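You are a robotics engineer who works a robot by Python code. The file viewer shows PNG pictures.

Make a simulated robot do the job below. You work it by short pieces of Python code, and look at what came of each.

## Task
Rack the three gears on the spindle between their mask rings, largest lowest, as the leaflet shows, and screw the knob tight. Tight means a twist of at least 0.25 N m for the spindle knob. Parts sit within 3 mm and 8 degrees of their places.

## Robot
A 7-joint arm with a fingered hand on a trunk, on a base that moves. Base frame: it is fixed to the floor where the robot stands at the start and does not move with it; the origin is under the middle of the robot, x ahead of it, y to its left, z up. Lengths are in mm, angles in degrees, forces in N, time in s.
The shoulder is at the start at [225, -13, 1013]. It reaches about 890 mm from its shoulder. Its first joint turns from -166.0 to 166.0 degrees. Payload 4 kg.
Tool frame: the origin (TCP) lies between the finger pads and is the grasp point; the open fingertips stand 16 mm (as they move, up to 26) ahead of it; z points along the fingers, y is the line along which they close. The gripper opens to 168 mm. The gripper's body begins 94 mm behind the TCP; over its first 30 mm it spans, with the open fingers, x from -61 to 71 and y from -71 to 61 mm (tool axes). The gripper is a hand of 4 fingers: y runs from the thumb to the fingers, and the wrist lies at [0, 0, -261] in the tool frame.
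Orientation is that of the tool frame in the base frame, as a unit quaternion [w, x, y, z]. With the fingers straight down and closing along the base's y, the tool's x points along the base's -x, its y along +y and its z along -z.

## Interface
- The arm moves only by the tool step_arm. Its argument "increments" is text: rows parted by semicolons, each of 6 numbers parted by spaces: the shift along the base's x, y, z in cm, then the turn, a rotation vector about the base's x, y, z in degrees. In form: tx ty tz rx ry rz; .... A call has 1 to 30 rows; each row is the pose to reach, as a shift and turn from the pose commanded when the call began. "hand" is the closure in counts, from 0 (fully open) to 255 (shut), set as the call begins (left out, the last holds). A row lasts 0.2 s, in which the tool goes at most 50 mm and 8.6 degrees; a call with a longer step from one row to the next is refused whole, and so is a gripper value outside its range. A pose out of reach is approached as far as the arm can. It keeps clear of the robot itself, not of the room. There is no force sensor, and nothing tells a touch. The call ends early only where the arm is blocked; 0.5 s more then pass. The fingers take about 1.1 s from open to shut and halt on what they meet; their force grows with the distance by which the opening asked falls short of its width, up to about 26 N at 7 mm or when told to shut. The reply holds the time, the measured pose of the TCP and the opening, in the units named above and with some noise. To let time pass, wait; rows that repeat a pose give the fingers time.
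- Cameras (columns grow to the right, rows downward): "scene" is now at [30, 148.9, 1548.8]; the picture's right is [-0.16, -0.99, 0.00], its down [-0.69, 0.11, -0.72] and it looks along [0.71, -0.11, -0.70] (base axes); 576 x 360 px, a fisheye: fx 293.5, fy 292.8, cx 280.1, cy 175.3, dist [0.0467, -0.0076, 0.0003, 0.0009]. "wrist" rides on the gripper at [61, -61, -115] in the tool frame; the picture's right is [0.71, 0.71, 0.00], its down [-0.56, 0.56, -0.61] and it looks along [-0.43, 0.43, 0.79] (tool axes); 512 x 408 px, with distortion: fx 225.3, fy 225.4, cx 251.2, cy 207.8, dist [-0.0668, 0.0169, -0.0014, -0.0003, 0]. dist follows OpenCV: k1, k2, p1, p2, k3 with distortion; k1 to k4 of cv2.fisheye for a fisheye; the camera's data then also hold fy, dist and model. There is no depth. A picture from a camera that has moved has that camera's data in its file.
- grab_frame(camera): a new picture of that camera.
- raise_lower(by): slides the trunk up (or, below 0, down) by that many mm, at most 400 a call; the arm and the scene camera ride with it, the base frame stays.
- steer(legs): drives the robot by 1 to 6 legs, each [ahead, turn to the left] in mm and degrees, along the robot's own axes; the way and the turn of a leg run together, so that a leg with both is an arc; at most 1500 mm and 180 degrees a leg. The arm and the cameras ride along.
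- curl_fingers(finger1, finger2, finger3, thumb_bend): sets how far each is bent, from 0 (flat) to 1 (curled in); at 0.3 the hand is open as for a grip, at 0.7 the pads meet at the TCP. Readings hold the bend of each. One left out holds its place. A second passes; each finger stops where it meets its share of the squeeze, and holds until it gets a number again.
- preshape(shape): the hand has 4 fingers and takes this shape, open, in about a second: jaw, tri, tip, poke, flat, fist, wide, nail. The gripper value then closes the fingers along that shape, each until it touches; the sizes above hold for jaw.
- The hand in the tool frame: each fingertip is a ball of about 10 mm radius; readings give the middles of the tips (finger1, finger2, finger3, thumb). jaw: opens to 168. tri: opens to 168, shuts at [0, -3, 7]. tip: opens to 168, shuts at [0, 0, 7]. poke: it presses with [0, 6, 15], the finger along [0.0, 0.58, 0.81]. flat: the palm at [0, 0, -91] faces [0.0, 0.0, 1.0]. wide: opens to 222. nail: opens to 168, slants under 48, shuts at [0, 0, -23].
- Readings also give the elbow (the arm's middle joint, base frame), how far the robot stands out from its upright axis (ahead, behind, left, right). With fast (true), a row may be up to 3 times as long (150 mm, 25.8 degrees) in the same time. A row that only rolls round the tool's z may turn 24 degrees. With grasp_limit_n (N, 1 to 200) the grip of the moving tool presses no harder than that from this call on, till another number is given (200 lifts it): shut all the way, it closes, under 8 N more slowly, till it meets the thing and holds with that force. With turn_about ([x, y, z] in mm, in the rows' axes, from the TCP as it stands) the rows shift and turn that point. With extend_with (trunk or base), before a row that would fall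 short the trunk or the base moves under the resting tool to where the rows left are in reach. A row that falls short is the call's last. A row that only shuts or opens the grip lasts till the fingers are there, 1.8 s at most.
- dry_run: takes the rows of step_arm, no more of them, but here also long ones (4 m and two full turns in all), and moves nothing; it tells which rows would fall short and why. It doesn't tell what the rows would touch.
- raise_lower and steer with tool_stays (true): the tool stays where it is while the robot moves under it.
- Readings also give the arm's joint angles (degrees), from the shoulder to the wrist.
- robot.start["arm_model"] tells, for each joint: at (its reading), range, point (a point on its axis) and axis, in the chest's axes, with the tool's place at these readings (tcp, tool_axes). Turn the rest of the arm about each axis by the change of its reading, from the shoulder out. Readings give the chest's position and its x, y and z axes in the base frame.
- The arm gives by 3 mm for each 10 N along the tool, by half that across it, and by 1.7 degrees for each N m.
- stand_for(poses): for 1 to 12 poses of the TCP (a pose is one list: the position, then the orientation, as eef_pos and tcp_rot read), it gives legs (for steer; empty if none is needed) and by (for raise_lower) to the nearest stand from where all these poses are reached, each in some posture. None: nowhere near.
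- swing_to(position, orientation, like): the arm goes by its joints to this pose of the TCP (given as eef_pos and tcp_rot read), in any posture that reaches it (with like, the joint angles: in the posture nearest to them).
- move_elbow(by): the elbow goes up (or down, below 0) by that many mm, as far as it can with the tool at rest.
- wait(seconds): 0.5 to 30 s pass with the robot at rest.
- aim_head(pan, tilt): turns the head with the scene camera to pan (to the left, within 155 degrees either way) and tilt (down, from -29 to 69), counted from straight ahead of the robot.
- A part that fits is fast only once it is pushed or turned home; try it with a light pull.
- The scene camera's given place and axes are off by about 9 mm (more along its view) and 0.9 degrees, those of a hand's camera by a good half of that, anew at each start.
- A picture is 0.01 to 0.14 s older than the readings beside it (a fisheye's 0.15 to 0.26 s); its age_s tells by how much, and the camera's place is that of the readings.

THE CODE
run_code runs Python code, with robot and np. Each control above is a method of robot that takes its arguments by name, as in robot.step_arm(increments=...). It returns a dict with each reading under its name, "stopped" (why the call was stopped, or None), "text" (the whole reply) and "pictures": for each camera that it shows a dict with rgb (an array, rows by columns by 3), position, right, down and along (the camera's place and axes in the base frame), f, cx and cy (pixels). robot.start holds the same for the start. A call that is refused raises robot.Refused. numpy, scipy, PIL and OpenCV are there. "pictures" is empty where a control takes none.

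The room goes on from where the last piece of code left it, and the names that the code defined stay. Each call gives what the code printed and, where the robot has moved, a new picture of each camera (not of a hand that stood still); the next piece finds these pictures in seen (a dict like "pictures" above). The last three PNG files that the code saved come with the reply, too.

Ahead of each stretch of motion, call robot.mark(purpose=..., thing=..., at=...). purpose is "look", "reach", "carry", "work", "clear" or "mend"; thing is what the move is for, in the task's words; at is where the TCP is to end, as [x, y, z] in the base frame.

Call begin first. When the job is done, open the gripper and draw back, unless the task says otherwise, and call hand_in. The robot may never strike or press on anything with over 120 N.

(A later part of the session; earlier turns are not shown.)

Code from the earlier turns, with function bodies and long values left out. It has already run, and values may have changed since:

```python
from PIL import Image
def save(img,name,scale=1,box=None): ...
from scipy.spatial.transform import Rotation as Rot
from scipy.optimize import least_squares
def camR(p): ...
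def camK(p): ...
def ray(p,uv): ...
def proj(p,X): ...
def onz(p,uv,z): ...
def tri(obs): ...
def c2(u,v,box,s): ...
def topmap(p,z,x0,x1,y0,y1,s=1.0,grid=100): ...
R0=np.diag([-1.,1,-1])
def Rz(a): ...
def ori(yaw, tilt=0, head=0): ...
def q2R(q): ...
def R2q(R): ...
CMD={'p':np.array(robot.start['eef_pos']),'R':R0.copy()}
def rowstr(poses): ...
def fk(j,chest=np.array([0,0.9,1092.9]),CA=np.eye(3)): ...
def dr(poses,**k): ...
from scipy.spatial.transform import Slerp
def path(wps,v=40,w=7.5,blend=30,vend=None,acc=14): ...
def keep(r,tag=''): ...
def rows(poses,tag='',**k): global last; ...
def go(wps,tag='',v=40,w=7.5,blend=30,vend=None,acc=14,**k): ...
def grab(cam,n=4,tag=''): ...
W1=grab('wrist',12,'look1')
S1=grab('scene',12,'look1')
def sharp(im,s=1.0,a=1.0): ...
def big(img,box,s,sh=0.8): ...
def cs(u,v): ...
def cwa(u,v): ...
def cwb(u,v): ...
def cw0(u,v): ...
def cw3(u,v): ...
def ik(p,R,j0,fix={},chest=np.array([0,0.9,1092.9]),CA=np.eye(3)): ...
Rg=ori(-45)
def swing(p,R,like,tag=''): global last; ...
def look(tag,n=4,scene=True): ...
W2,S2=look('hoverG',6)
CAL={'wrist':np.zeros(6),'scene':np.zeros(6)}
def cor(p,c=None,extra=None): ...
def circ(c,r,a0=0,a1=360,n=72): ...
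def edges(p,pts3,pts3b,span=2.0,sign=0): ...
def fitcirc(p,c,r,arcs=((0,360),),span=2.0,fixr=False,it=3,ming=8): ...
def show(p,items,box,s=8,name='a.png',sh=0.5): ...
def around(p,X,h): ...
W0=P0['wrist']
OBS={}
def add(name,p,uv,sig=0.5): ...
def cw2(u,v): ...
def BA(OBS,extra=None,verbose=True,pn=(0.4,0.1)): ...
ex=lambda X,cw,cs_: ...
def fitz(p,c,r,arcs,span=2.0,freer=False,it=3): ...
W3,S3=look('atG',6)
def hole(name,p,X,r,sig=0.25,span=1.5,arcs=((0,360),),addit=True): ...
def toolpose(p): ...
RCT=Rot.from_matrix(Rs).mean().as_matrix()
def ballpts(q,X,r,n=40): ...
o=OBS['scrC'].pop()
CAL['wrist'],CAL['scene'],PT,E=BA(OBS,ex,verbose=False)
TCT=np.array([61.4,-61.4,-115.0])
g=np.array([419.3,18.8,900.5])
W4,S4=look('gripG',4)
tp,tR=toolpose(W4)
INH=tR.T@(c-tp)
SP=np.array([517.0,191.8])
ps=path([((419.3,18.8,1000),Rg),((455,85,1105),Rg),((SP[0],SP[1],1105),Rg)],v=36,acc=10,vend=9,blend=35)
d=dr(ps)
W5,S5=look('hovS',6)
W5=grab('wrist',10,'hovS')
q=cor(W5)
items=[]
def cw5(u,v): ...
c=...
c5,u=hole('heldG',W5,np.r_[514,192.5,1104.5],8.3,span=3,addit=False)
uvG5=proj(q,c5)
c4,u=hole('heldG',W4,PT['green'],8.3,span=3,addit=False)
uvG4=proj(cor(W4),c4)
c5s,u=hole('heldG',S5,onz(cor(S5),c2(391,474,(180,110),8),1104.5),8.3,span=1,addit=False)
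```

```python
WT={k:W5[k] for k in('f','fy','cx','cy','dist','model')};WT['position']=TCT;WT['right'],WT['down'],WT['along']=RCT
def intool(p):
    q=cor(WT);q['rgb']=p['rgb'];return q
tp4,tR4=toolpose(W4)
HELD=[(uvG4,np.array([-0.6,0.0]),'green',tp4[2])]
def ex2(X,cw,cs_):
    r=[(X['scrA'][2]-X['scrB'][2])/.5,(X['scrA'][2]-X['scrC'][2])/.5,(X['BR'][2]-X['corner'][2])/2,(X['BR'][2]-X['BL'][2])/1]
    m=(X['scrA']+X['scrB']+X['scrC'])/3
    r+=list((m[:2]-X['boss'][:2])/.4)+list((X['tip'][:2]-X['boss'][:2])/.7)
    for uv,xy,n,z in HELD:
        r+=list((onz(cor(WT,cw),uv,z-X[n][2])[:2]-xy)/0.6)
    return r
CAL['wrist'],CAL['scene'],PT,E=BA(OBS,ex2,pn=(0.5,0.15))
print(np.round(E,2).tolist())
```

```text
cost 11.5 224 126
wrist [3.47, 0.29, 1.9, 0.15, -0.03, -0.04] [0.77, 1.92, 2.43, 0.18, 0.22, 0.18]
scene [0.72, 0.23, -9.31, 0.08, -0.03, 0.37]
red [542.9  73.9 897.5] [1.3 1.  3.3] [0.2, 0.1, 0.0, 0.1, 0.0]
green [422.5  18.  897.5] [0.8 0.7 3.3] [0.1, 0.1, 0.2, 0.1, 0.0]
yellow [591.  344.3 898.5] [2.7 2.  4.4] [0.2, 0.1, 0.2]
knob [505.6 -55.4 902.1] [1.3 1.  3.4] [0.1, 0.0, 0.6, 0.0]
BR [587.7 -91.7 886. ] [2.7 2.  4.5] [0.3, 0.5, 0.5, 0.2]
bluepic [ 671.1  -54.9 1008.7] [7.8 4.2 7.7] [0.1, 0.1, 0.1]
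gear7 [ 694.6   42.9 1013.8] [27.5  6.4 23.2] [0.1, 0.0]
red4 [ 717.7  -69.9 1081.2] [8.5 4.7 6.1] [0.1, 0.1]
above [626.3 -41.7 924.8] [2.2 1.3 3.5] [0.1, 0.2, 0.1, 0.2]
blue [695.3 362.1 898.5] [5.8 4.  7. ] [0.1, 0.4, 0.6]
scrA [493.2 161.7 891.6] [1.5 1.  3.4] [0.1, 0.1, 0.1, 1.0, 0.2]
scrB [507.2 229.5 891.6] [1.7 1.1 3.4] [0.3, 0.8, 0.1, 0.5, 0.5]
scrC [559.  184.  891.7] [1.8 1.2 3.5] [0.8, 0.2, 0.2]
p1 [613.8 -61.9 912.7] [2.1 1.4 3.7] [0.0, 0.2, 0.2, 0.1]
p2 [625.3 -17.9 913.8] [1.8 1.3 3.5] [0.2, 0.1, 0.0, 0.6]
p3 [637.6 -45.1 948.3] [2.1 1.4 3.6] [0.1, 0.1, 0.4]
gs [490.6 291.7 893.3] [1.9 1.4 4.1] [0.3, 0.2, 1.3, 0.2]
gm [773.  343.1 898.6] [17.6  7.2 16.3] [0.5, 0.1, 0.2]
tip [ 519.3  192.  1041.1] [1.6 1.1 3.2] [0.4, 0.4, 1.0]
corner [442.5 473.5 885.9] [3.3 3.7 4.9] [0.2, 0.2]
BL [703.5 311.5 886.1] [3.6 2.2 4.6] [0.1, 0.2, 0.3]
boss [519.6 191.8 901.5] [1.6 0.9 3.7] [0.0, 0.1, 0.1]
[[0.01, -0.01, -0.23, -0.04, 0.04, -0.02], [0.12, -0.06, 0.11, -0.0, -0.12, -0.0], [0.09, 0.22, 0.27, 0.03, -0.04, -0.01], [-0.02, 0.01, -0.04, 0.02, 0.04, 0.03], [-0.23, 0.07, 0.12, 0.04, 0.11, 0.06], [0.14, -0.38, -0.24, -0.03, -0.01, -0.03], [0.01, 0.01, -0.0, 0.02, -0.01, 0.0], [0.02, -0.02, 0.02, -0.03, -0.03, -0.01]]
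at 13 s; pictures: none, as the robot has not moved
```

```python
def hexv(c,af,ang,z): # ang: heading of a flat's normal
    a=np.radians(ang+30+60*np.arange(6));R=af/np.sqrt(3);return np.c_[c[0]+R*np.cos(a),c[1]+R*np.sin(a),np.full(6,z)]
def hexline(c,af,ang,z,n=6):
    V=hexv(c,af,ang,z);return np.vstack([V[i]+np.linspace(0,1,n,endpoint=False)[:,None]*(V[(i+1)%6]-V[i]) for i in range(6)])
def spindle_items(c,af=13.5,ang=-11.7,z0=901.5,z1=1016,z2=1041,rt=5):
    V=[hexv(c,af,ang,z) for z in np.linspace(z0,z1,14)]
    return [(np.vstack(V),(255,0,255)),(hexline(c,af,ang,z1),(0,255,255)),(circ([c[0],c[1],z2],rt,n=20),(0,255,0))]
SP=np.array([519.5,191.9])
a=show(cor(W5),spindle_items(SP),(228,100,270,165),14,None)
b=show(cor(W1),spindle_items(SP),(320,12,385,77),14,None)
Image.fromarray(np.hstack([a,b])).save('a.png')
a=show(cor(W4),spindle_items(SP),(412,270,512,400),7,None)
b=show(cor(W3),spindle_items(SP),(412,278,512,408),7,None)
Image.fromarray(np.hstack([a,b])).save('b.png')
print(onz(cor(W5),OBS['boss'][0][1],PT['boss'][2]))
tp5,tR5=toolpose(W5);zt=tp4[2]-PT['green'][2]
h=onz(cor(WT),uvG5,zt);print(h,tp5+tR5@h)
```

```text
[519.3 192.8 901.5]
[-0.6  0.5  3.8] [ 518.1  192.1 1101.4]
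at 13 s; pictures: a.png, b.png
```

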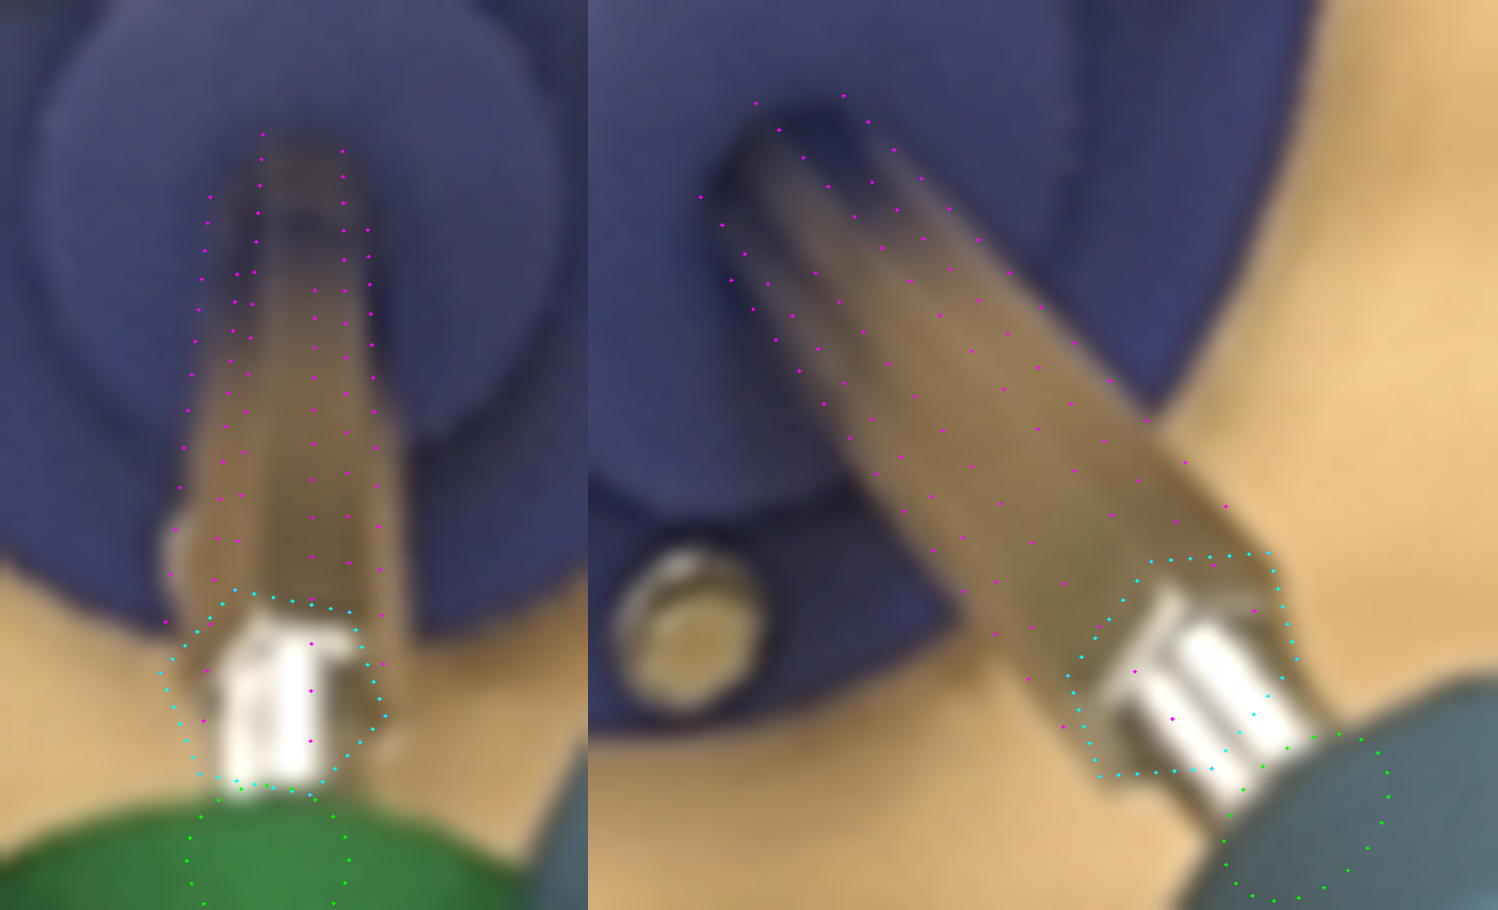

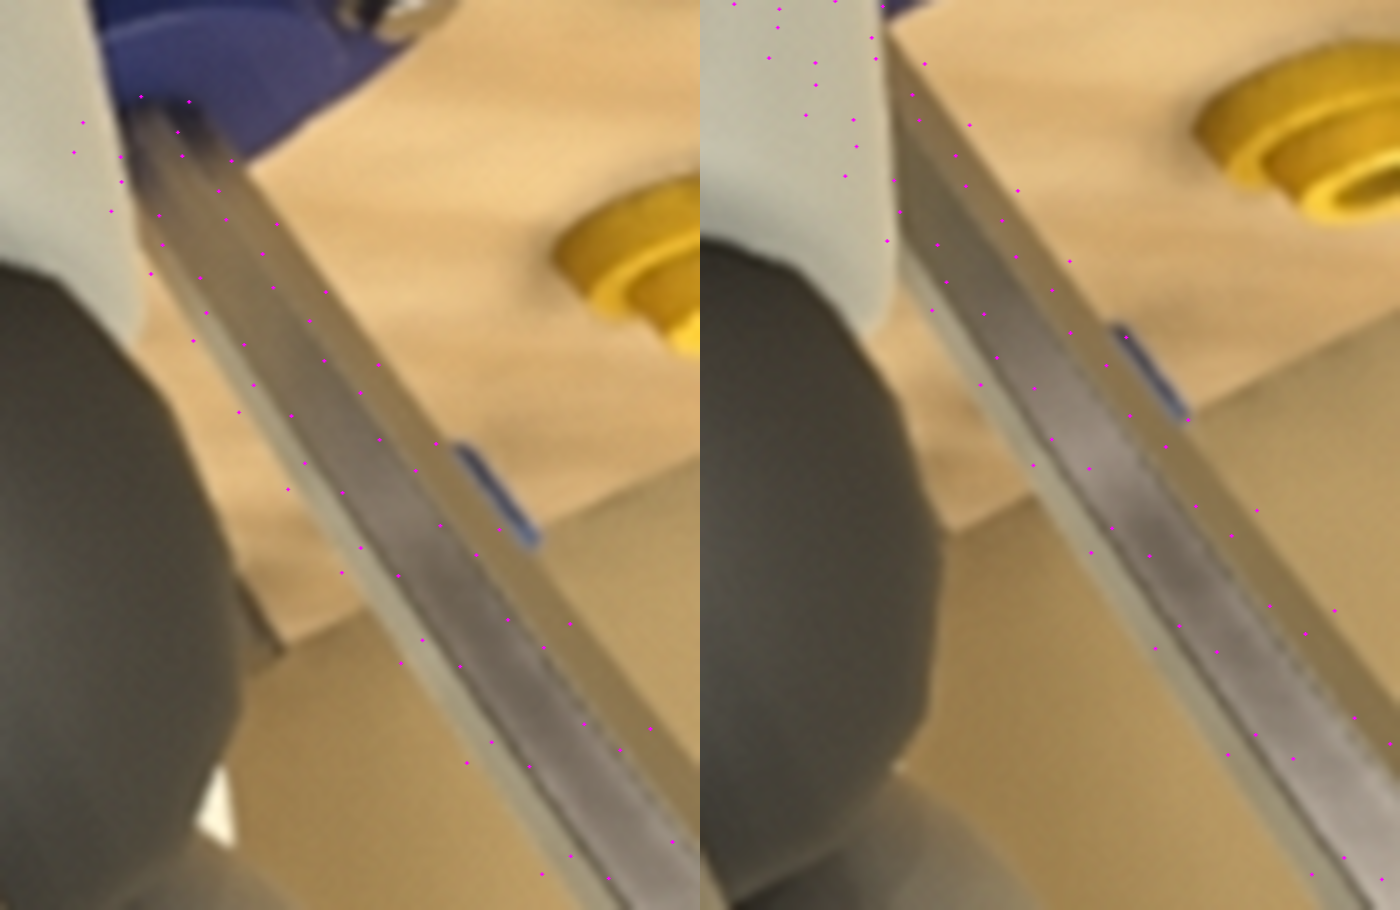

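```python
T=np.array([518.4,192.7])
go([((T[0],T[1],1085),Rg),((T[0],T[1],1044),Rg)],'tipG',v=14,acc=7,vend=4,blend=6)
W6,S6=look('tipG',8)
print(toolpose(W6)[0])
q=cor(W6)
c,u=hole('heldG',W6,onz(q,uvG5,toolpose(W6)[0][2]-zt),8.3,span=1.5,addit=False);print(proj(q,c))
a=show(q,[],(205,130,290,235),10,None);b=show(q,spindle_items(c,z1=1018.5)+[u],(205,130,290,235),10,None)
Image.fromarray(np.hstack([a,b])).save('a.png')
```

```text
tipG t 14.8 n 7 pos [517.7, 192.8, 1044.0] err [-0.7  0.1  0. ] [ 0.  0. -0.] w 45.0 stopped None
   j [16.0, -54.7, 13.3, 90.8, 0.1, 75.9, -6.3] tips [[29.5, -0.3, 6.1], [-0.1, 31.6, 5.4], [-30.6, -0.1, 6.2], [0.3, -31.0, 5.4]] chest [0.1, 0.9, 1092.9]
[ 518.1  191.4 1044.9]
heldG [ 518.7  191.4 1041.1] r 8.42 e 0.09
[245.5 201.1]
at 15 s; pictures: scene, wrist, a.png
```

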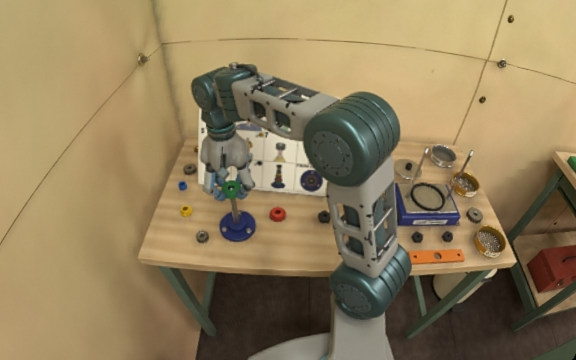

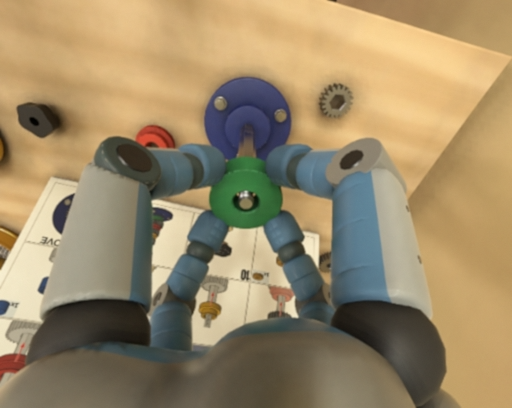

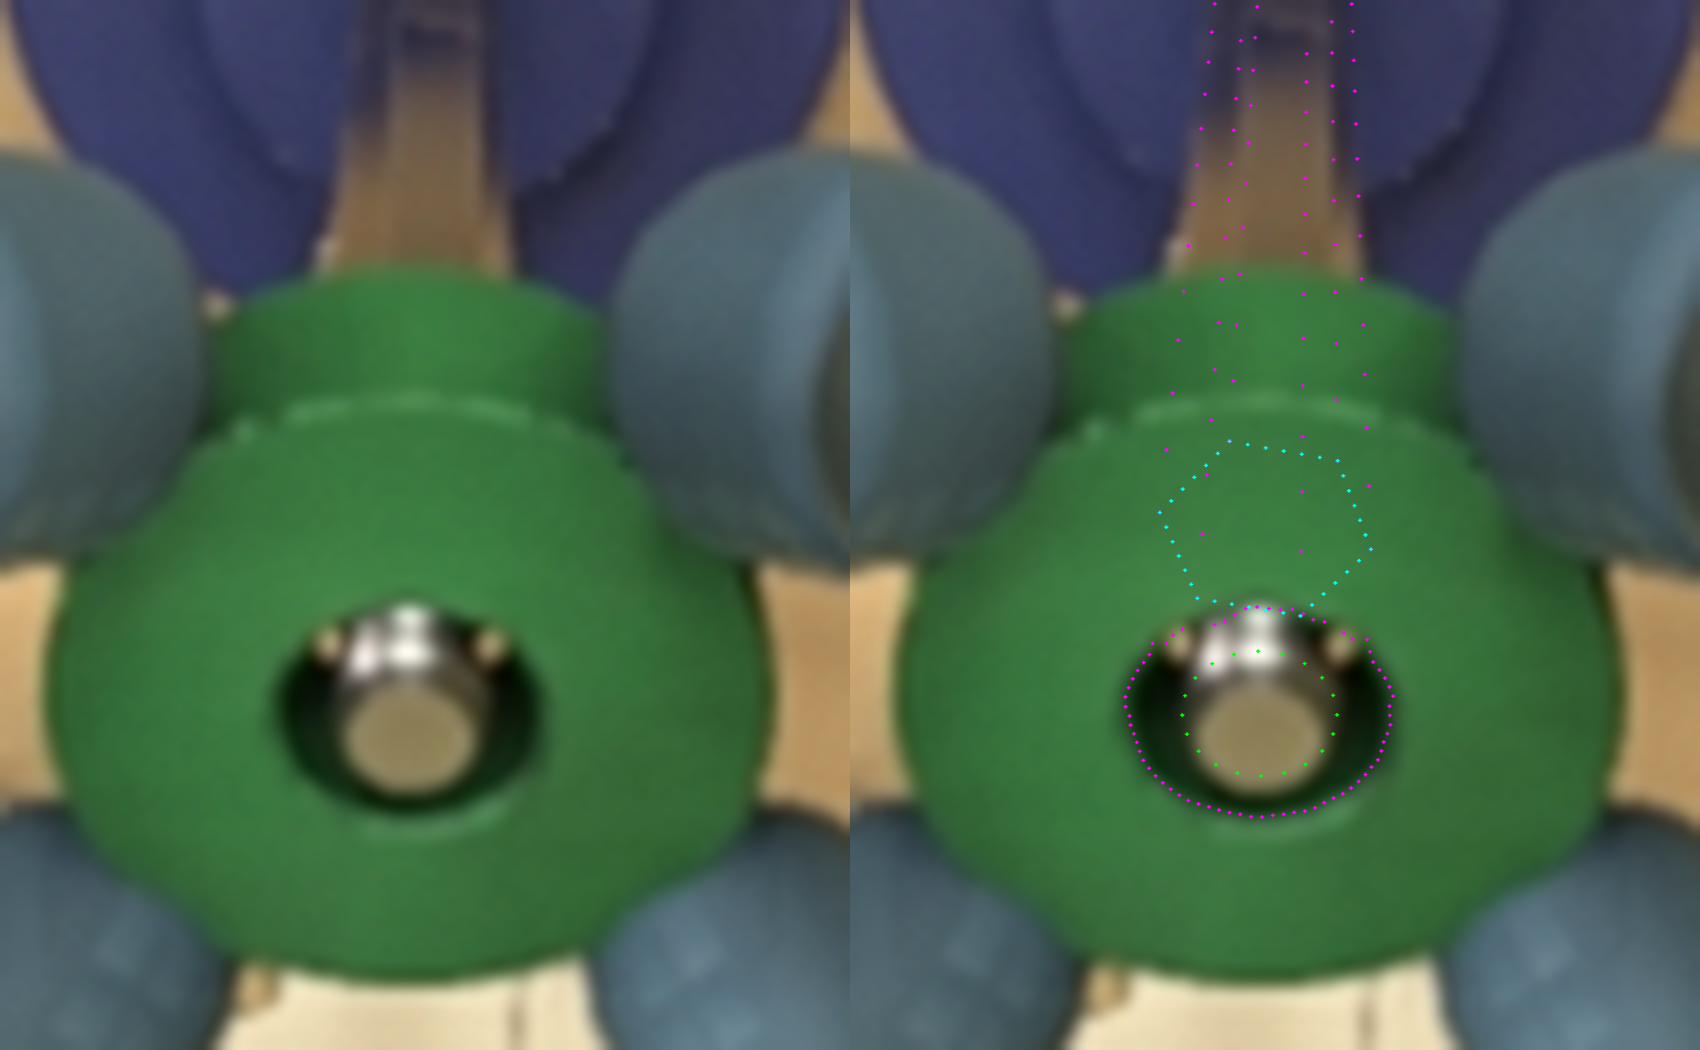

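```python
q=cor(W6)
for n,r,sp in [('knob',4.6,3),('scrA',7,2.5),('scrB',7,2.5),('gs',7.8,3)]:
    hole(n,W6,PT[n],r,span=sp,sig=0.3 if n in('red','knob') else 0.5)
c,r,e,u=fitcirc(q,PT['boss'],25.9,arcs=((60,300),),span=2.5,ming=3);print('boss',c,r,e);add('boss',W6,proj(q,c),0.3)
c,u=hole('tip',W6,onz(q,c2(409,738,(205,130),10),1042),4.2,sig=0.25,span=1.2)
add('BL',W6,(318.5,235.3),1.5)
OBS['tip']=[o for o in OBS['tip'] if o[0] is not W2]
W0['cmd']=(np.array([338.1,188.4,1242.0]),R0)
def usecmd(wt):
    for p in {id(o[0]):o[0] for v in OBS.values() for o in v}.values():
        if p['model']=='fisheye':
            continue
        setpose(p,wt)
def setpose(p,wt=0.75):
    if 'rep' not in p: p['rep']=toolpose(p)
    t=p['rep'][0]*(1-wt)+p['cmd'][0]*wt
    R=Slerp([0,1],Rot.from_matrix([p['rep'][1],p['cmd'][1]]))([wt]).as_matrix()[0]
    p['position']=t+R@TCT; p['right'],p['down'],p['along']=RCT@R.T
for wt in (0,0.5,1.0):
    usecmd(wt)
    cw,cs_,X,E=BA(OBS,ex2,pn=(0.4,0.1),verbose=False)
    print(wt,'E',np.round(np.sqrt((E[:,:3]**2).mean()),3),np.round(np.sqrt((E[:,3:]**2).mean()),3),cw.round(2).tolist(),X['tip'],X['boss'],X['green'])
for p in (W0,W1,W2,W3,W5,W6): print(p['rep'][0]-p['cmd'][0],np.round(np.degrees(Rot.from_matrix(p['rep'][1]@p['cmd'][1].T).as_rotvec()),2).tolist())
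```

```text
knob [505.4 -57.2 902.1] r 4.66 e 0.02
scrA [493.1 160.4 891.6] r 7.13 e 0.13
scrB [506.5 228.1 891.6] r 7.17 e 0.16
gs [490.7 290.1 893.3] r 7.86 e 0.28
boss [519.4 190.4 901.5] 25.736712186824352 0.12428992744657208
tip [ 520.1  191.4 1042. ] r 4.17 e 0.04
0 E 0.135 0.045 [3.51, 0.11, 1.38, 0.23, -0.03, -0.08] [ 519.6  192.  1042.7] [519.5 191.6 902. ] [422.5  17.9 897.7]
0.5 E 0.096 0.03 [3.18, 0.97, 1.09, 0.12, -0.14, -0.04] [ 519.3  192.4 1043.6] [519.2 192.  902.3] [422.4  18.1 898.3]
1.0 E 0.139 0.039 [2.83, 1.81, 0.76, 0.01, -0.25, -0.0] [ 518.9  192.8 1044.5] [518.8 192.4 902.7] [422.3  18.3 898.8]
[-0.5  0.1  0.3] [0.09, 0.02, 0.0]
[-2.8 -2.8  1.7] [0.15, -0.24, -0.07]
[-0.6 -0.1 -0.5] [0.19, -0.22, -0.28]
[ 1.5 -0.6  0.5] [0.08, -0.14, -0.2]
[0.2 0.3 0.2] [0.06, -0.2, -0.25]
[-0.3 -1.3  0.9] [-0.04, -0.12, -0.24]
at 15 s; pictures: none, as the robot has not moved
```

```python
usecmd(0.5);CAL['wrist'],CAL['scene'],PT,E=BA(OBS,ex2,pn=(0.4,0.1),verbose=False)
def look(tag,n=4,scene=True):
    w=grab('wrist',n,tag); w['read']=last; setpose(w,0.5)
    s=grab('scene',n,tag) if scene else None
    return w,s
T=np.array([518.6,192.6])
go([((T[0],T[1],1026),Rg)],'shG',v=5,acc=5,vend=5)
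W7,_=look('shG',3,False)
q=intool(W7)
c,r,e,u=fitcirc(q,onz(q,uvG5,3),23.6,arcs=((-180+45+90-70,-180+45+90+70),) if 0 else ((60,210),),span=3);print(c,r,e)
q6=intool(W6);c6,r6,e6,u6=fitcirc(q6,onz(q6,uvG5,3),23.6,arcs=((60,210),),span=3);print(c6,r6,e6)
Image.fromarray(np.hstack([big(W6['rgb'],(195,130,300,245),7),big(W7['rgb'],(195,130,300,245),7)])).save('a.png')
if np.linalg.norm(c-c6)<1.0 and abs(last['eef_pos'][2]-1026)<2.5:
    go([((T[0],T[1],957),Rg)],'lowG',v=14,acc=6,vend=4)
    W8,S8=look('lowG',4)
    Image.fromarray(big(W8['rgb'],(150,100,345,340),5)).save('b.png')
    Image.fromarray(big(S8['rgb'],(180,140,290,250),8)).save('c.png')
```

```text
shG t 15.9 n 4 pos [518.6, 191.9, 1026.3] err [ 0.  -0.7  0.3] [ 0.  0. -0.] w 45.0 stopped None
   j [16.6, -55.3, 14.2, 93.1, 0.0, 72.6, -6.2] tips [[29.5, -0.3, 6.1], [-0.1, 31.6, 5.4], [-30.6, -0.1, 6.2], [0.3, -31.0, 5.4]] chest [0.0, 1.0, 1092.9]
[-0.6  0.5  3. ] 24.004579687339923 0.11956330565914541
[-0.8  0.6  3. ] 23.826619706583795 0.10077038429988683
lowG t 17.7 n 7 pos [517.9, 193.9, 956.2] err [-0.7  1.3 -0.8] [ 0.  0. -0.] w 44.2 stopped None
   j [17.8, -56.9, 19.4, 100.4, 0.0, 60.2, -5.8] tips [[29.5, -0.3, 6.1], [-0.1, 31.6, 5.4], [-30.6, -0.1, 6.2], [-0.5, -31.4, 6.3]] chest [0.0, 0.8, 1092.9]
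at 18 s; pictures: scene, wrist, a.png, b.png, c.png
```

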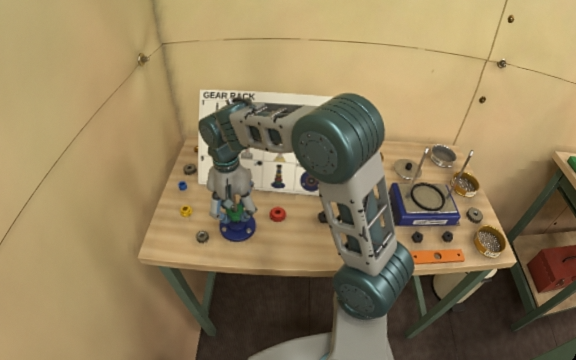

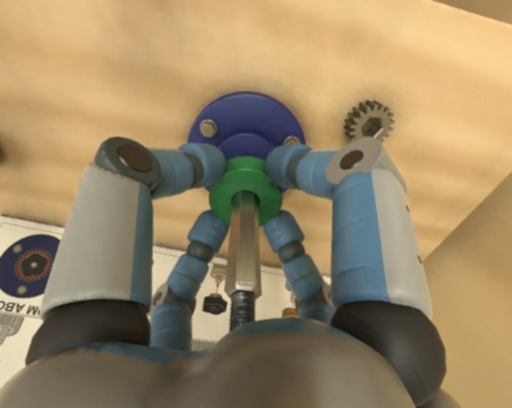

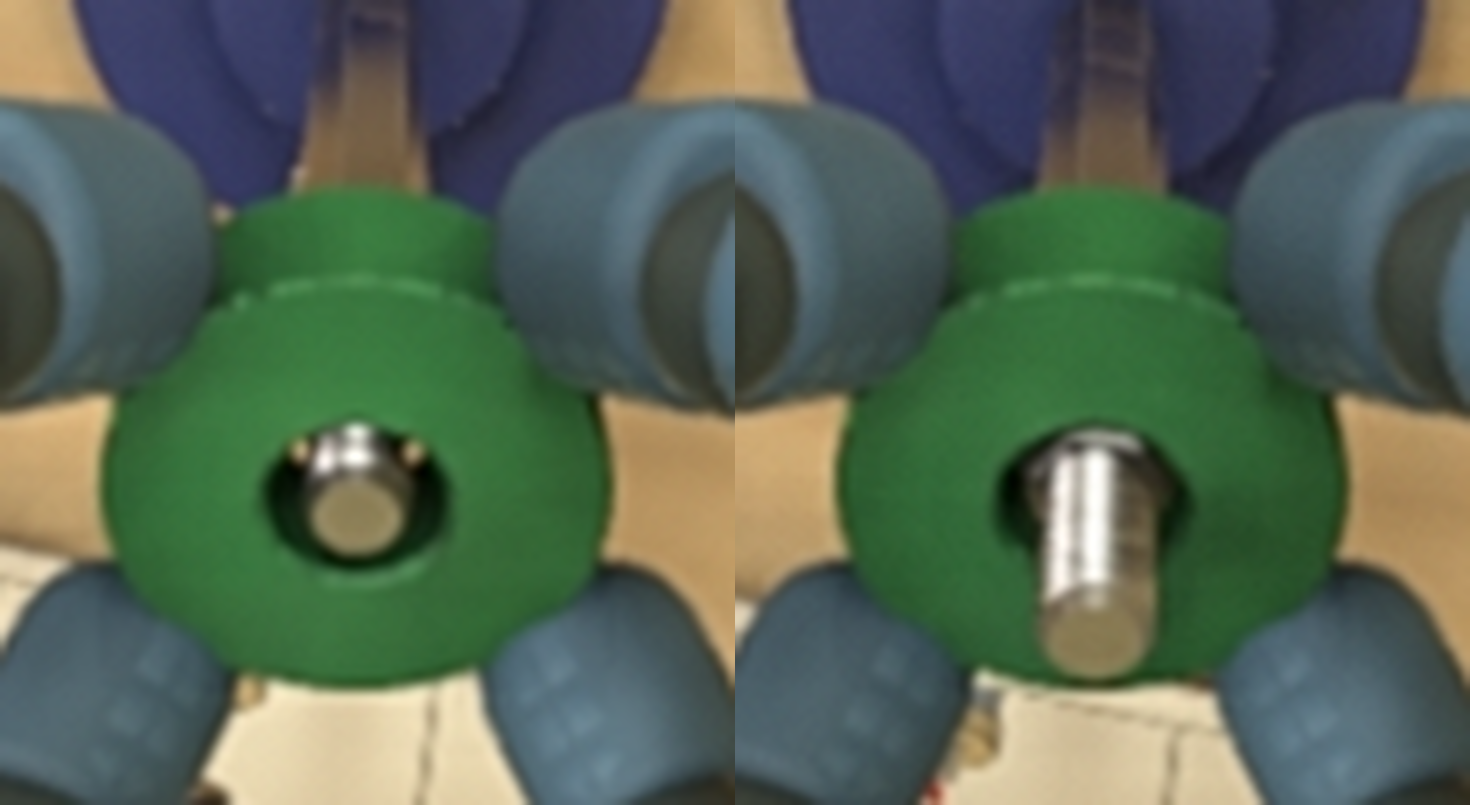

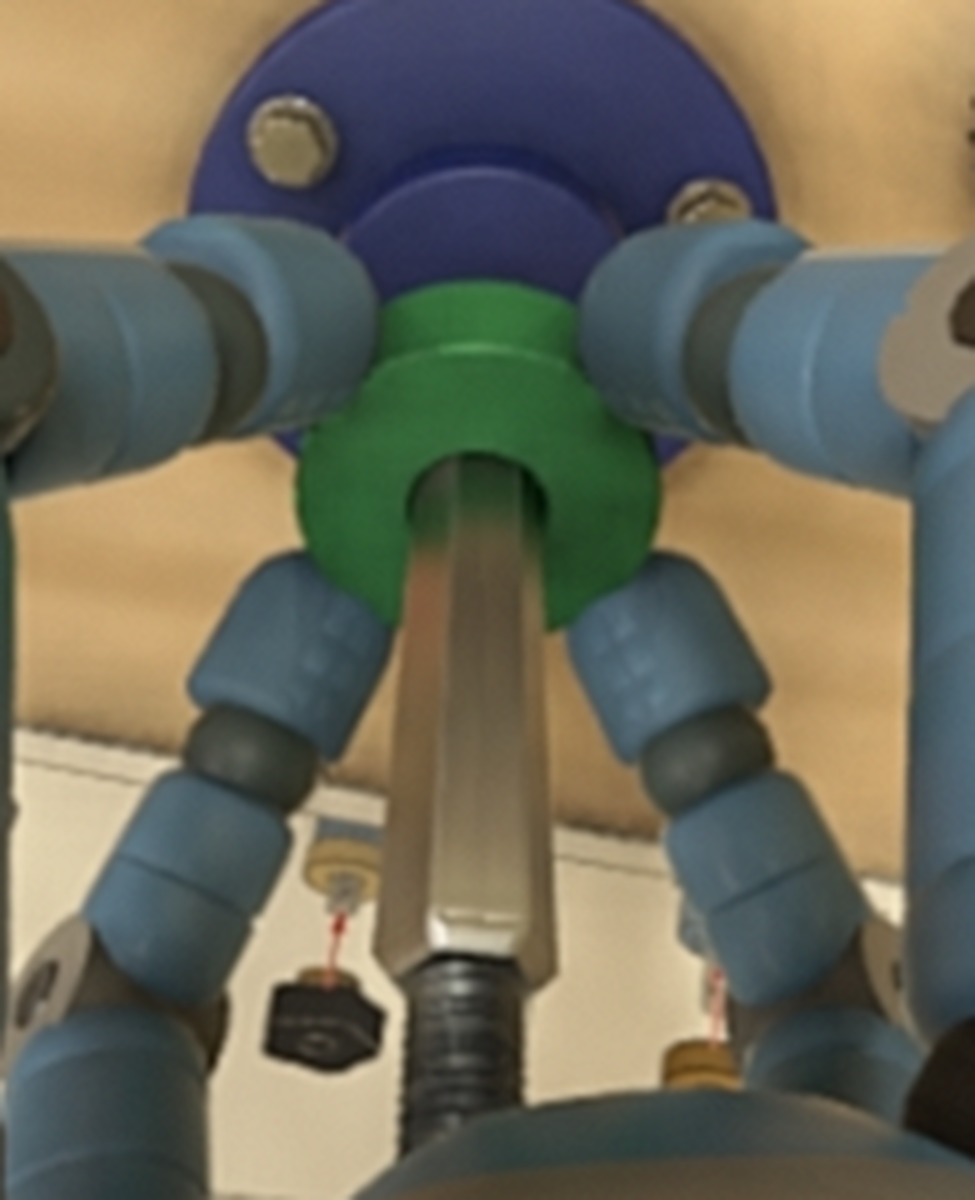

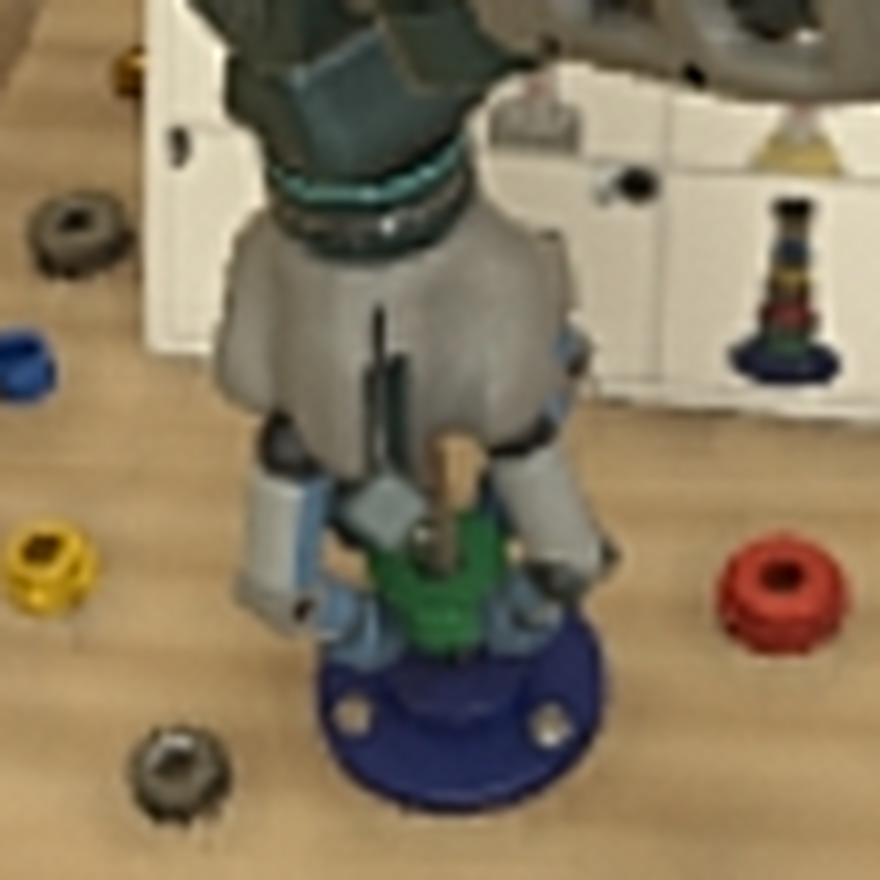

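```python
W8=grab('wrist',8,'lowG');W8['read']=last;setpose(W8,0.5)
q=cor(W8)
def fitshaft(q,c,zs,af=13.5,ang=-11.7):
    x=np.array([c[0],c[1],af,ang])
    hd=np.degrees(np.arctan2(q['position'][1]-c[1],q['position'][0]-c[0]))
    idx=np.argsort([abs((ang+30+60*k-hd+180)%360-180) for k in range(6)])[:4]
    for it in range(3):
        obs=[]
        for k in idx:
            A=np.array([hexv(x[:2],x[2],x[3],z)[k] for z in zs]);uv,g,ok=edges(q,A,A+[0,0,.5],2.5 if it==0 else 1.5);obs.append((k,uv[ok]))
        def f(y):
            r=[]
            for k,uv in obs:
                d=ray(q,uv)[:,:2];d/=np.linalg.norm(d,axis=1)[:,None];v=hexv([c[0],y[0]],y[1],y[2],0)[k][:2]-q['position'][:2]
                r.append(d[:,0]*v[1]-d[:,1]*v[0])
            return np.concatenate(r)
        s=least_squares(f,x[1:],loss='cauchy',f_scale=.15);x[1:]=s.x
    return x,np.median(np.abs(s.fun)),np.vstack([o[1] for o in obs])
x,e,u=fitshaft(q,[519.3,192.4],np.linspace(975,1010,30));print(x.round(2).tolist(),e)
show(q,[u,(hexline(x[:2],x[2],x[3],1016),(0,255,255)),(hexline(x[:2],x[2]-2.5,x[3],1019),(0,255,0))],(205,180,285,335),8,'a.png')
qs=cor(S8)
Image.fromarray(big(S8['rgb'],(380,130,530,280),8)).save('b.png')
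GL=onz(qs,(475.6,214),898);print(GL)
Image.fromarray(topmap(qs,890,200,700,-700,-150,2.0,50)).save('c.png')
```

```text
[519.3, 193.03, 13.75, -12.37] 0.11780055030147452
[ 420.2 -553.1  898. ]
at 18 s; pictures: a.png, b.png, c.png
```

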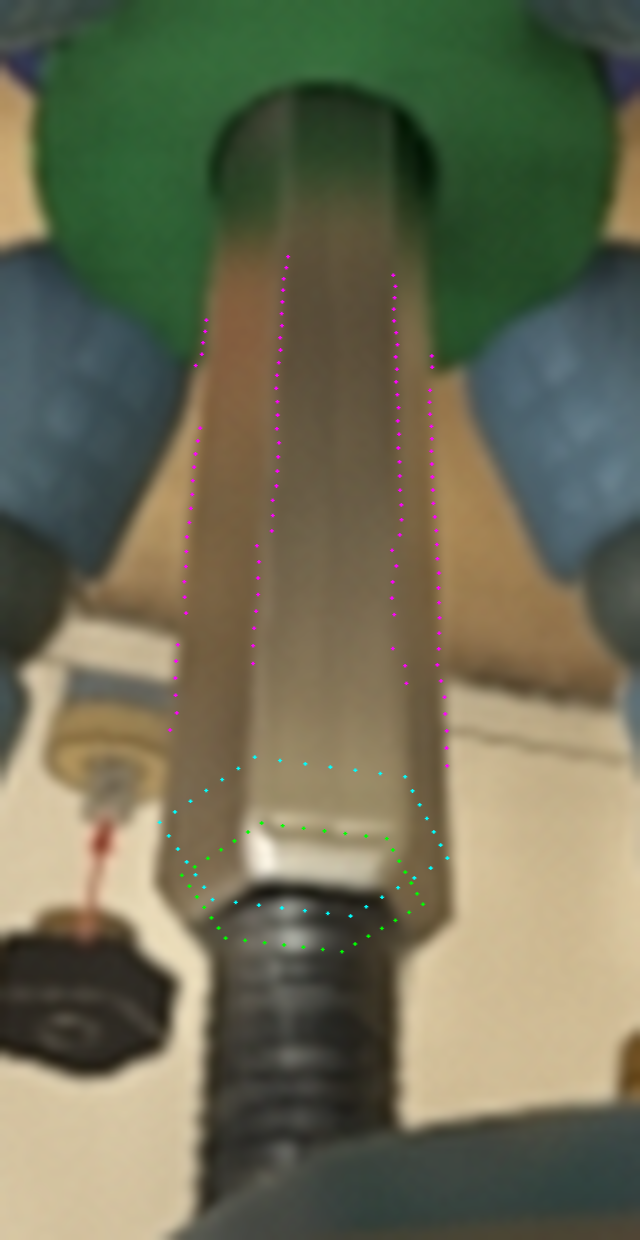

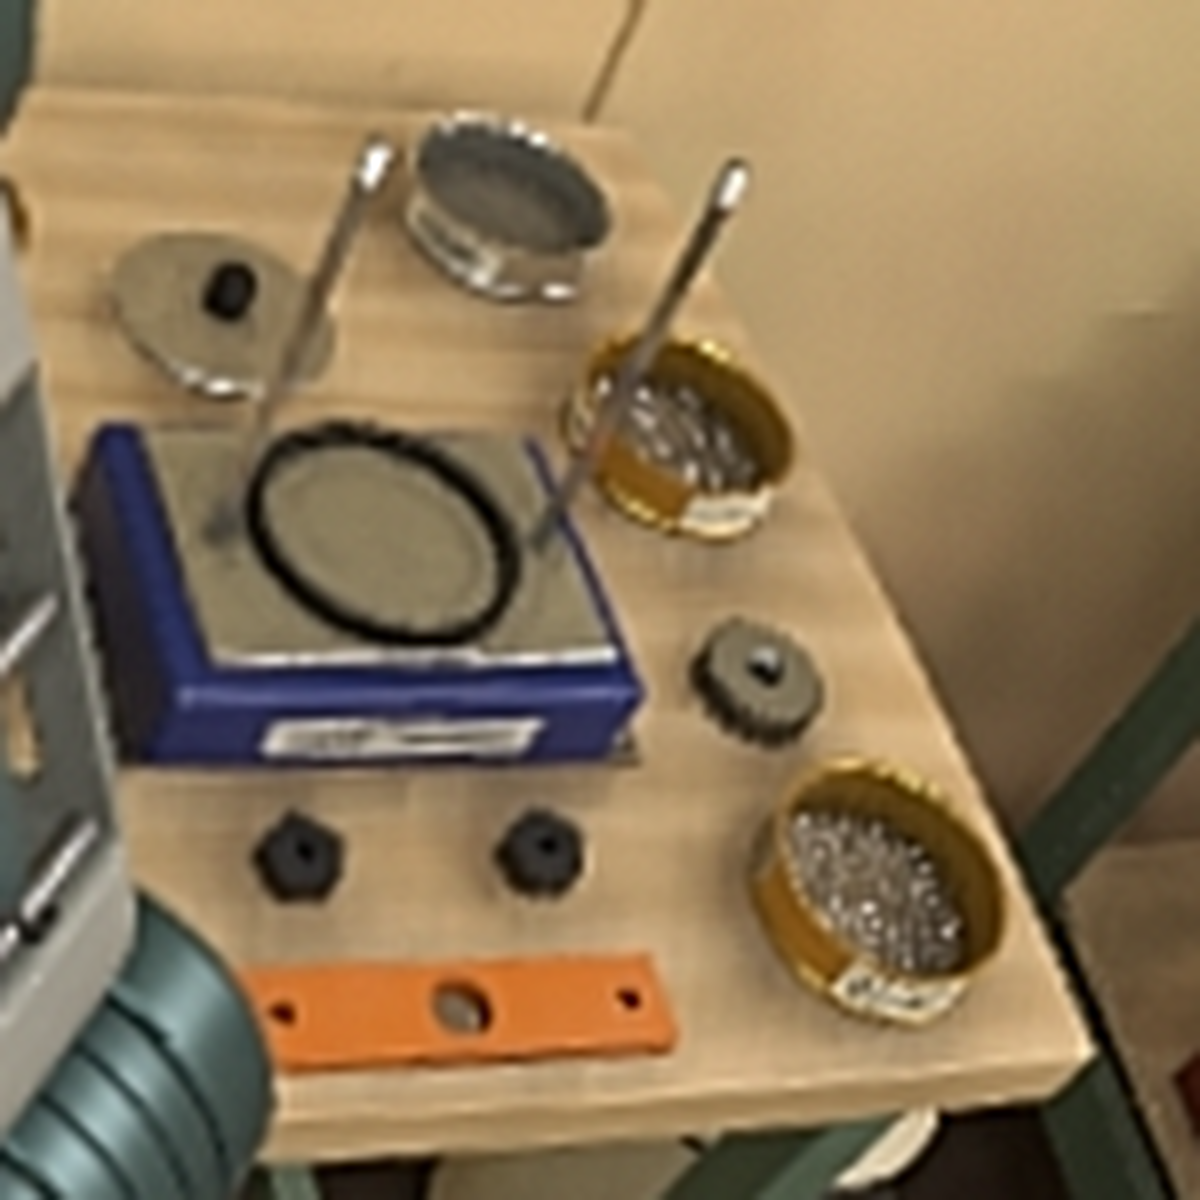

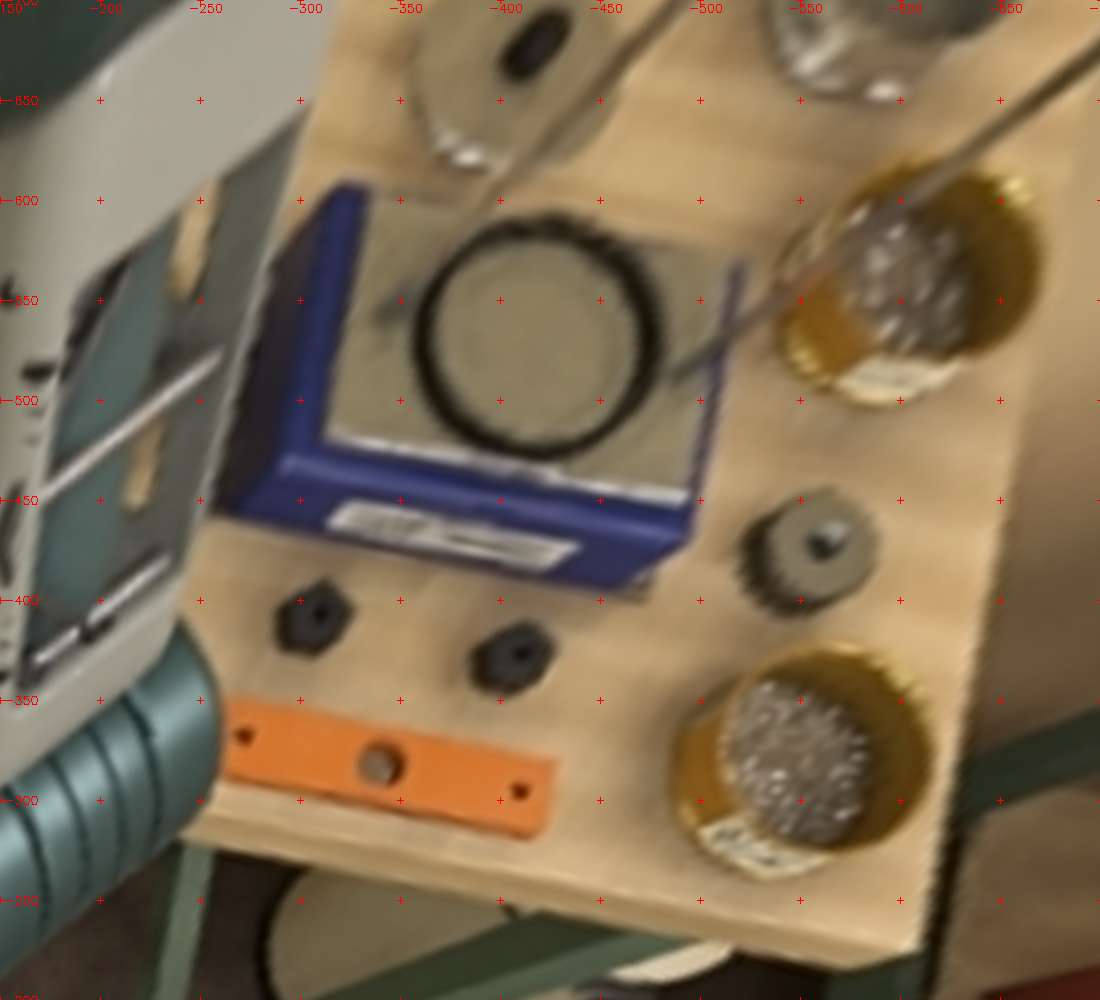

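```python
def cb(u,v): return c2(u,v,(380,130),8)
def vert_height(q,uvb,zb,uvt):
    B=onz(q,uvb,zb);d=ray(q,uvt);t=((B-q['position'])[:2]@d[:2])/(d[:2]@d[:2]);return B,(q['position']+t*d)[2]
print(vert_height(qs,cb(640,765),882,cb(640,690)),vert_height(qs,cb(150,762),882,cb(182,692)))
POSTS=[vert_height(qs,cb(540,548),940,cb(738,165)),vert_height(qs,cb(220,535),940,cb(378,145))];print(POSTS)
Rl=ori(-50)
wps=[((T[0],T[1],1125),Rg),((400,0,1100),Rg),((365,-250,1060),Rg),((365,-480,1030),Rl),((415,-553,1000),Rl)]
wps[0]=((T[0],T[1],1105),Rg)
ps=[(CMD['p'].copy(),Rg)]+path(wps,v=46,acc=13,vend=11,blend=25)
print(len(ps),[np.round(p).tolist() for p,R in ps[:9]])
print('post gap',[min(np.linalg.norm(p[:2]-B[:2]) for p,R in ps) for B,h in POSTS])
d=dr(ps);print(d);assert 'every row' in d and len(ps)<=30
robot.mark(purpose='clear',thing='green mask ring',at=[519,193,1090])
up=[ps[0]]+[x for x in ps[1:] if 0]
rows([ps[0]],'relG',hand=125)
W9,_=look('relG',3,False)
Image.fromarray(big(W9['rgb'],(150,70,345,340),4)).save('a.png')
```

```text
(array([ 402.5, -479.8,  882. ]), np.float64(913.9356328767312)) (array([ 447.4, -271.6,  882. ]), np.float64(923.3599825368085))
[(array([ 472.9, -440.9,  940. ]), np.float64(1129.7107291936115)), (array([ 503. , -307.3,  940. ]), np.float64(1124.6729275515786))]
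25 [[519.0, 193.0, 957.0], [519.0, 193.0, 970.0], [519.0, 193.0, 995.0], [519.0, 193.0, 1034.0], [519.0, 193.0, 1079.0], [508.0, 176.0, 1104.0], [485.0, 138.0, 1104.0], [461.0, 99.0, 1103.0], [437.0, 61.0, 1102.0]]
post gap [np.float64(109.95238862907196), np.float64(139.82038095110119)]
every row is in reach
relG t 18.8 n 1 pos [518.0, 194.0, 956.4] err [-0.6  1.4 -0.6] [ 0.1 -0.  -0. ] w 84.6 stopped None
   j [17.8, -56.9, 19.3, 100.4, 0.0, 60.2, -5.8] tips [[50.3, -1.0, 7.2], [-0.5, 52.3, 6.9], [-52.8, -0.1, 6.7], [0.3, -52.5, 7.1]] chest [0.0, 0.9, 1092.9]
at 19 s; pictures: scene, wrist, a.png
```

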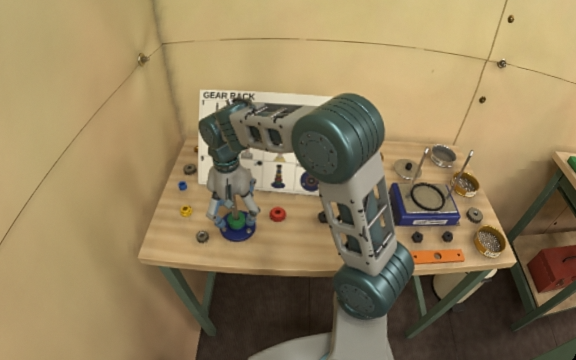

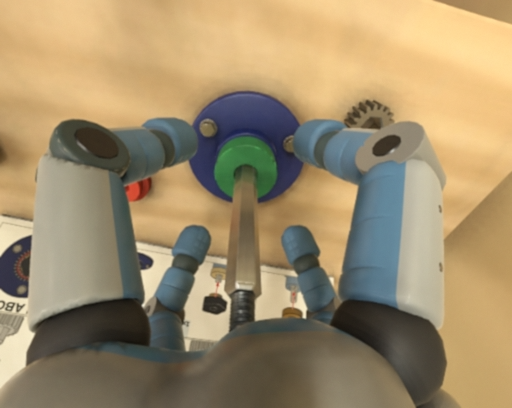

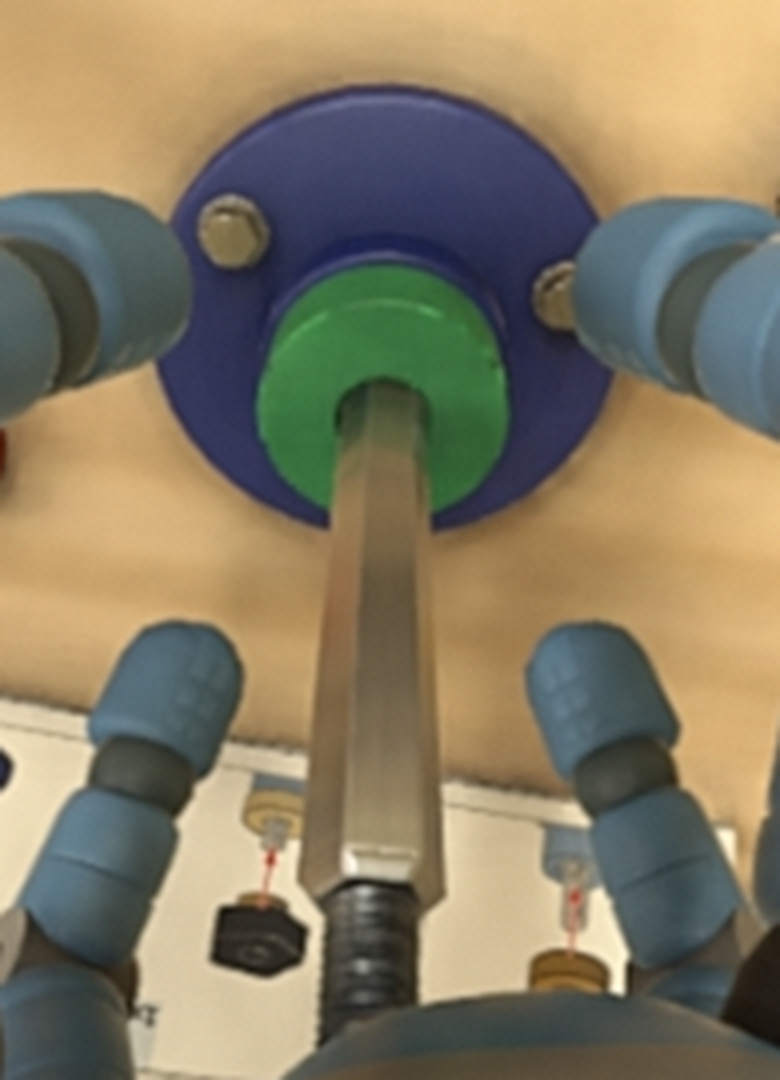

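```python
robot.mark(purpose='reach',thing='large gear',at=[420,-553,901])
wps=[((T[0],T[1],1105),Rg),((400,0,1100),Rg),((358,-250,1060),Rg),((358,-490,1030),Rl),((415,-555,1000),Rl)]
ps=path(wps,v=46,acc=12,vend=11,blend=25)
d=dr(ps);print(d);assert 'every row' in d
rows(ps,'hovL')
W10,S10=look('hovL',8)
save(W10['rgb'],'w.png',3)
```

```text
every row is in reach
hovL t 24.1 n 24 pos [415.1, -556.1, 1002.8] err [ 0.1 -1.1  2.8] [0.1 0.1 0.1] w 85.3 stopped None
   j [69.2, -15.5, 45.0, 50.5, -1.4, 84.6, -92.5] tips [[51.8, 0.4, 7.2], [-0.5, 52.3, 6.9], [-52.7, 0.2, 6.9], [0.3, -52.5, 7.1]] chest [-0.1, 0.7, 1093.4]
at 24 s; pictures: scene, wrist, w.png
```

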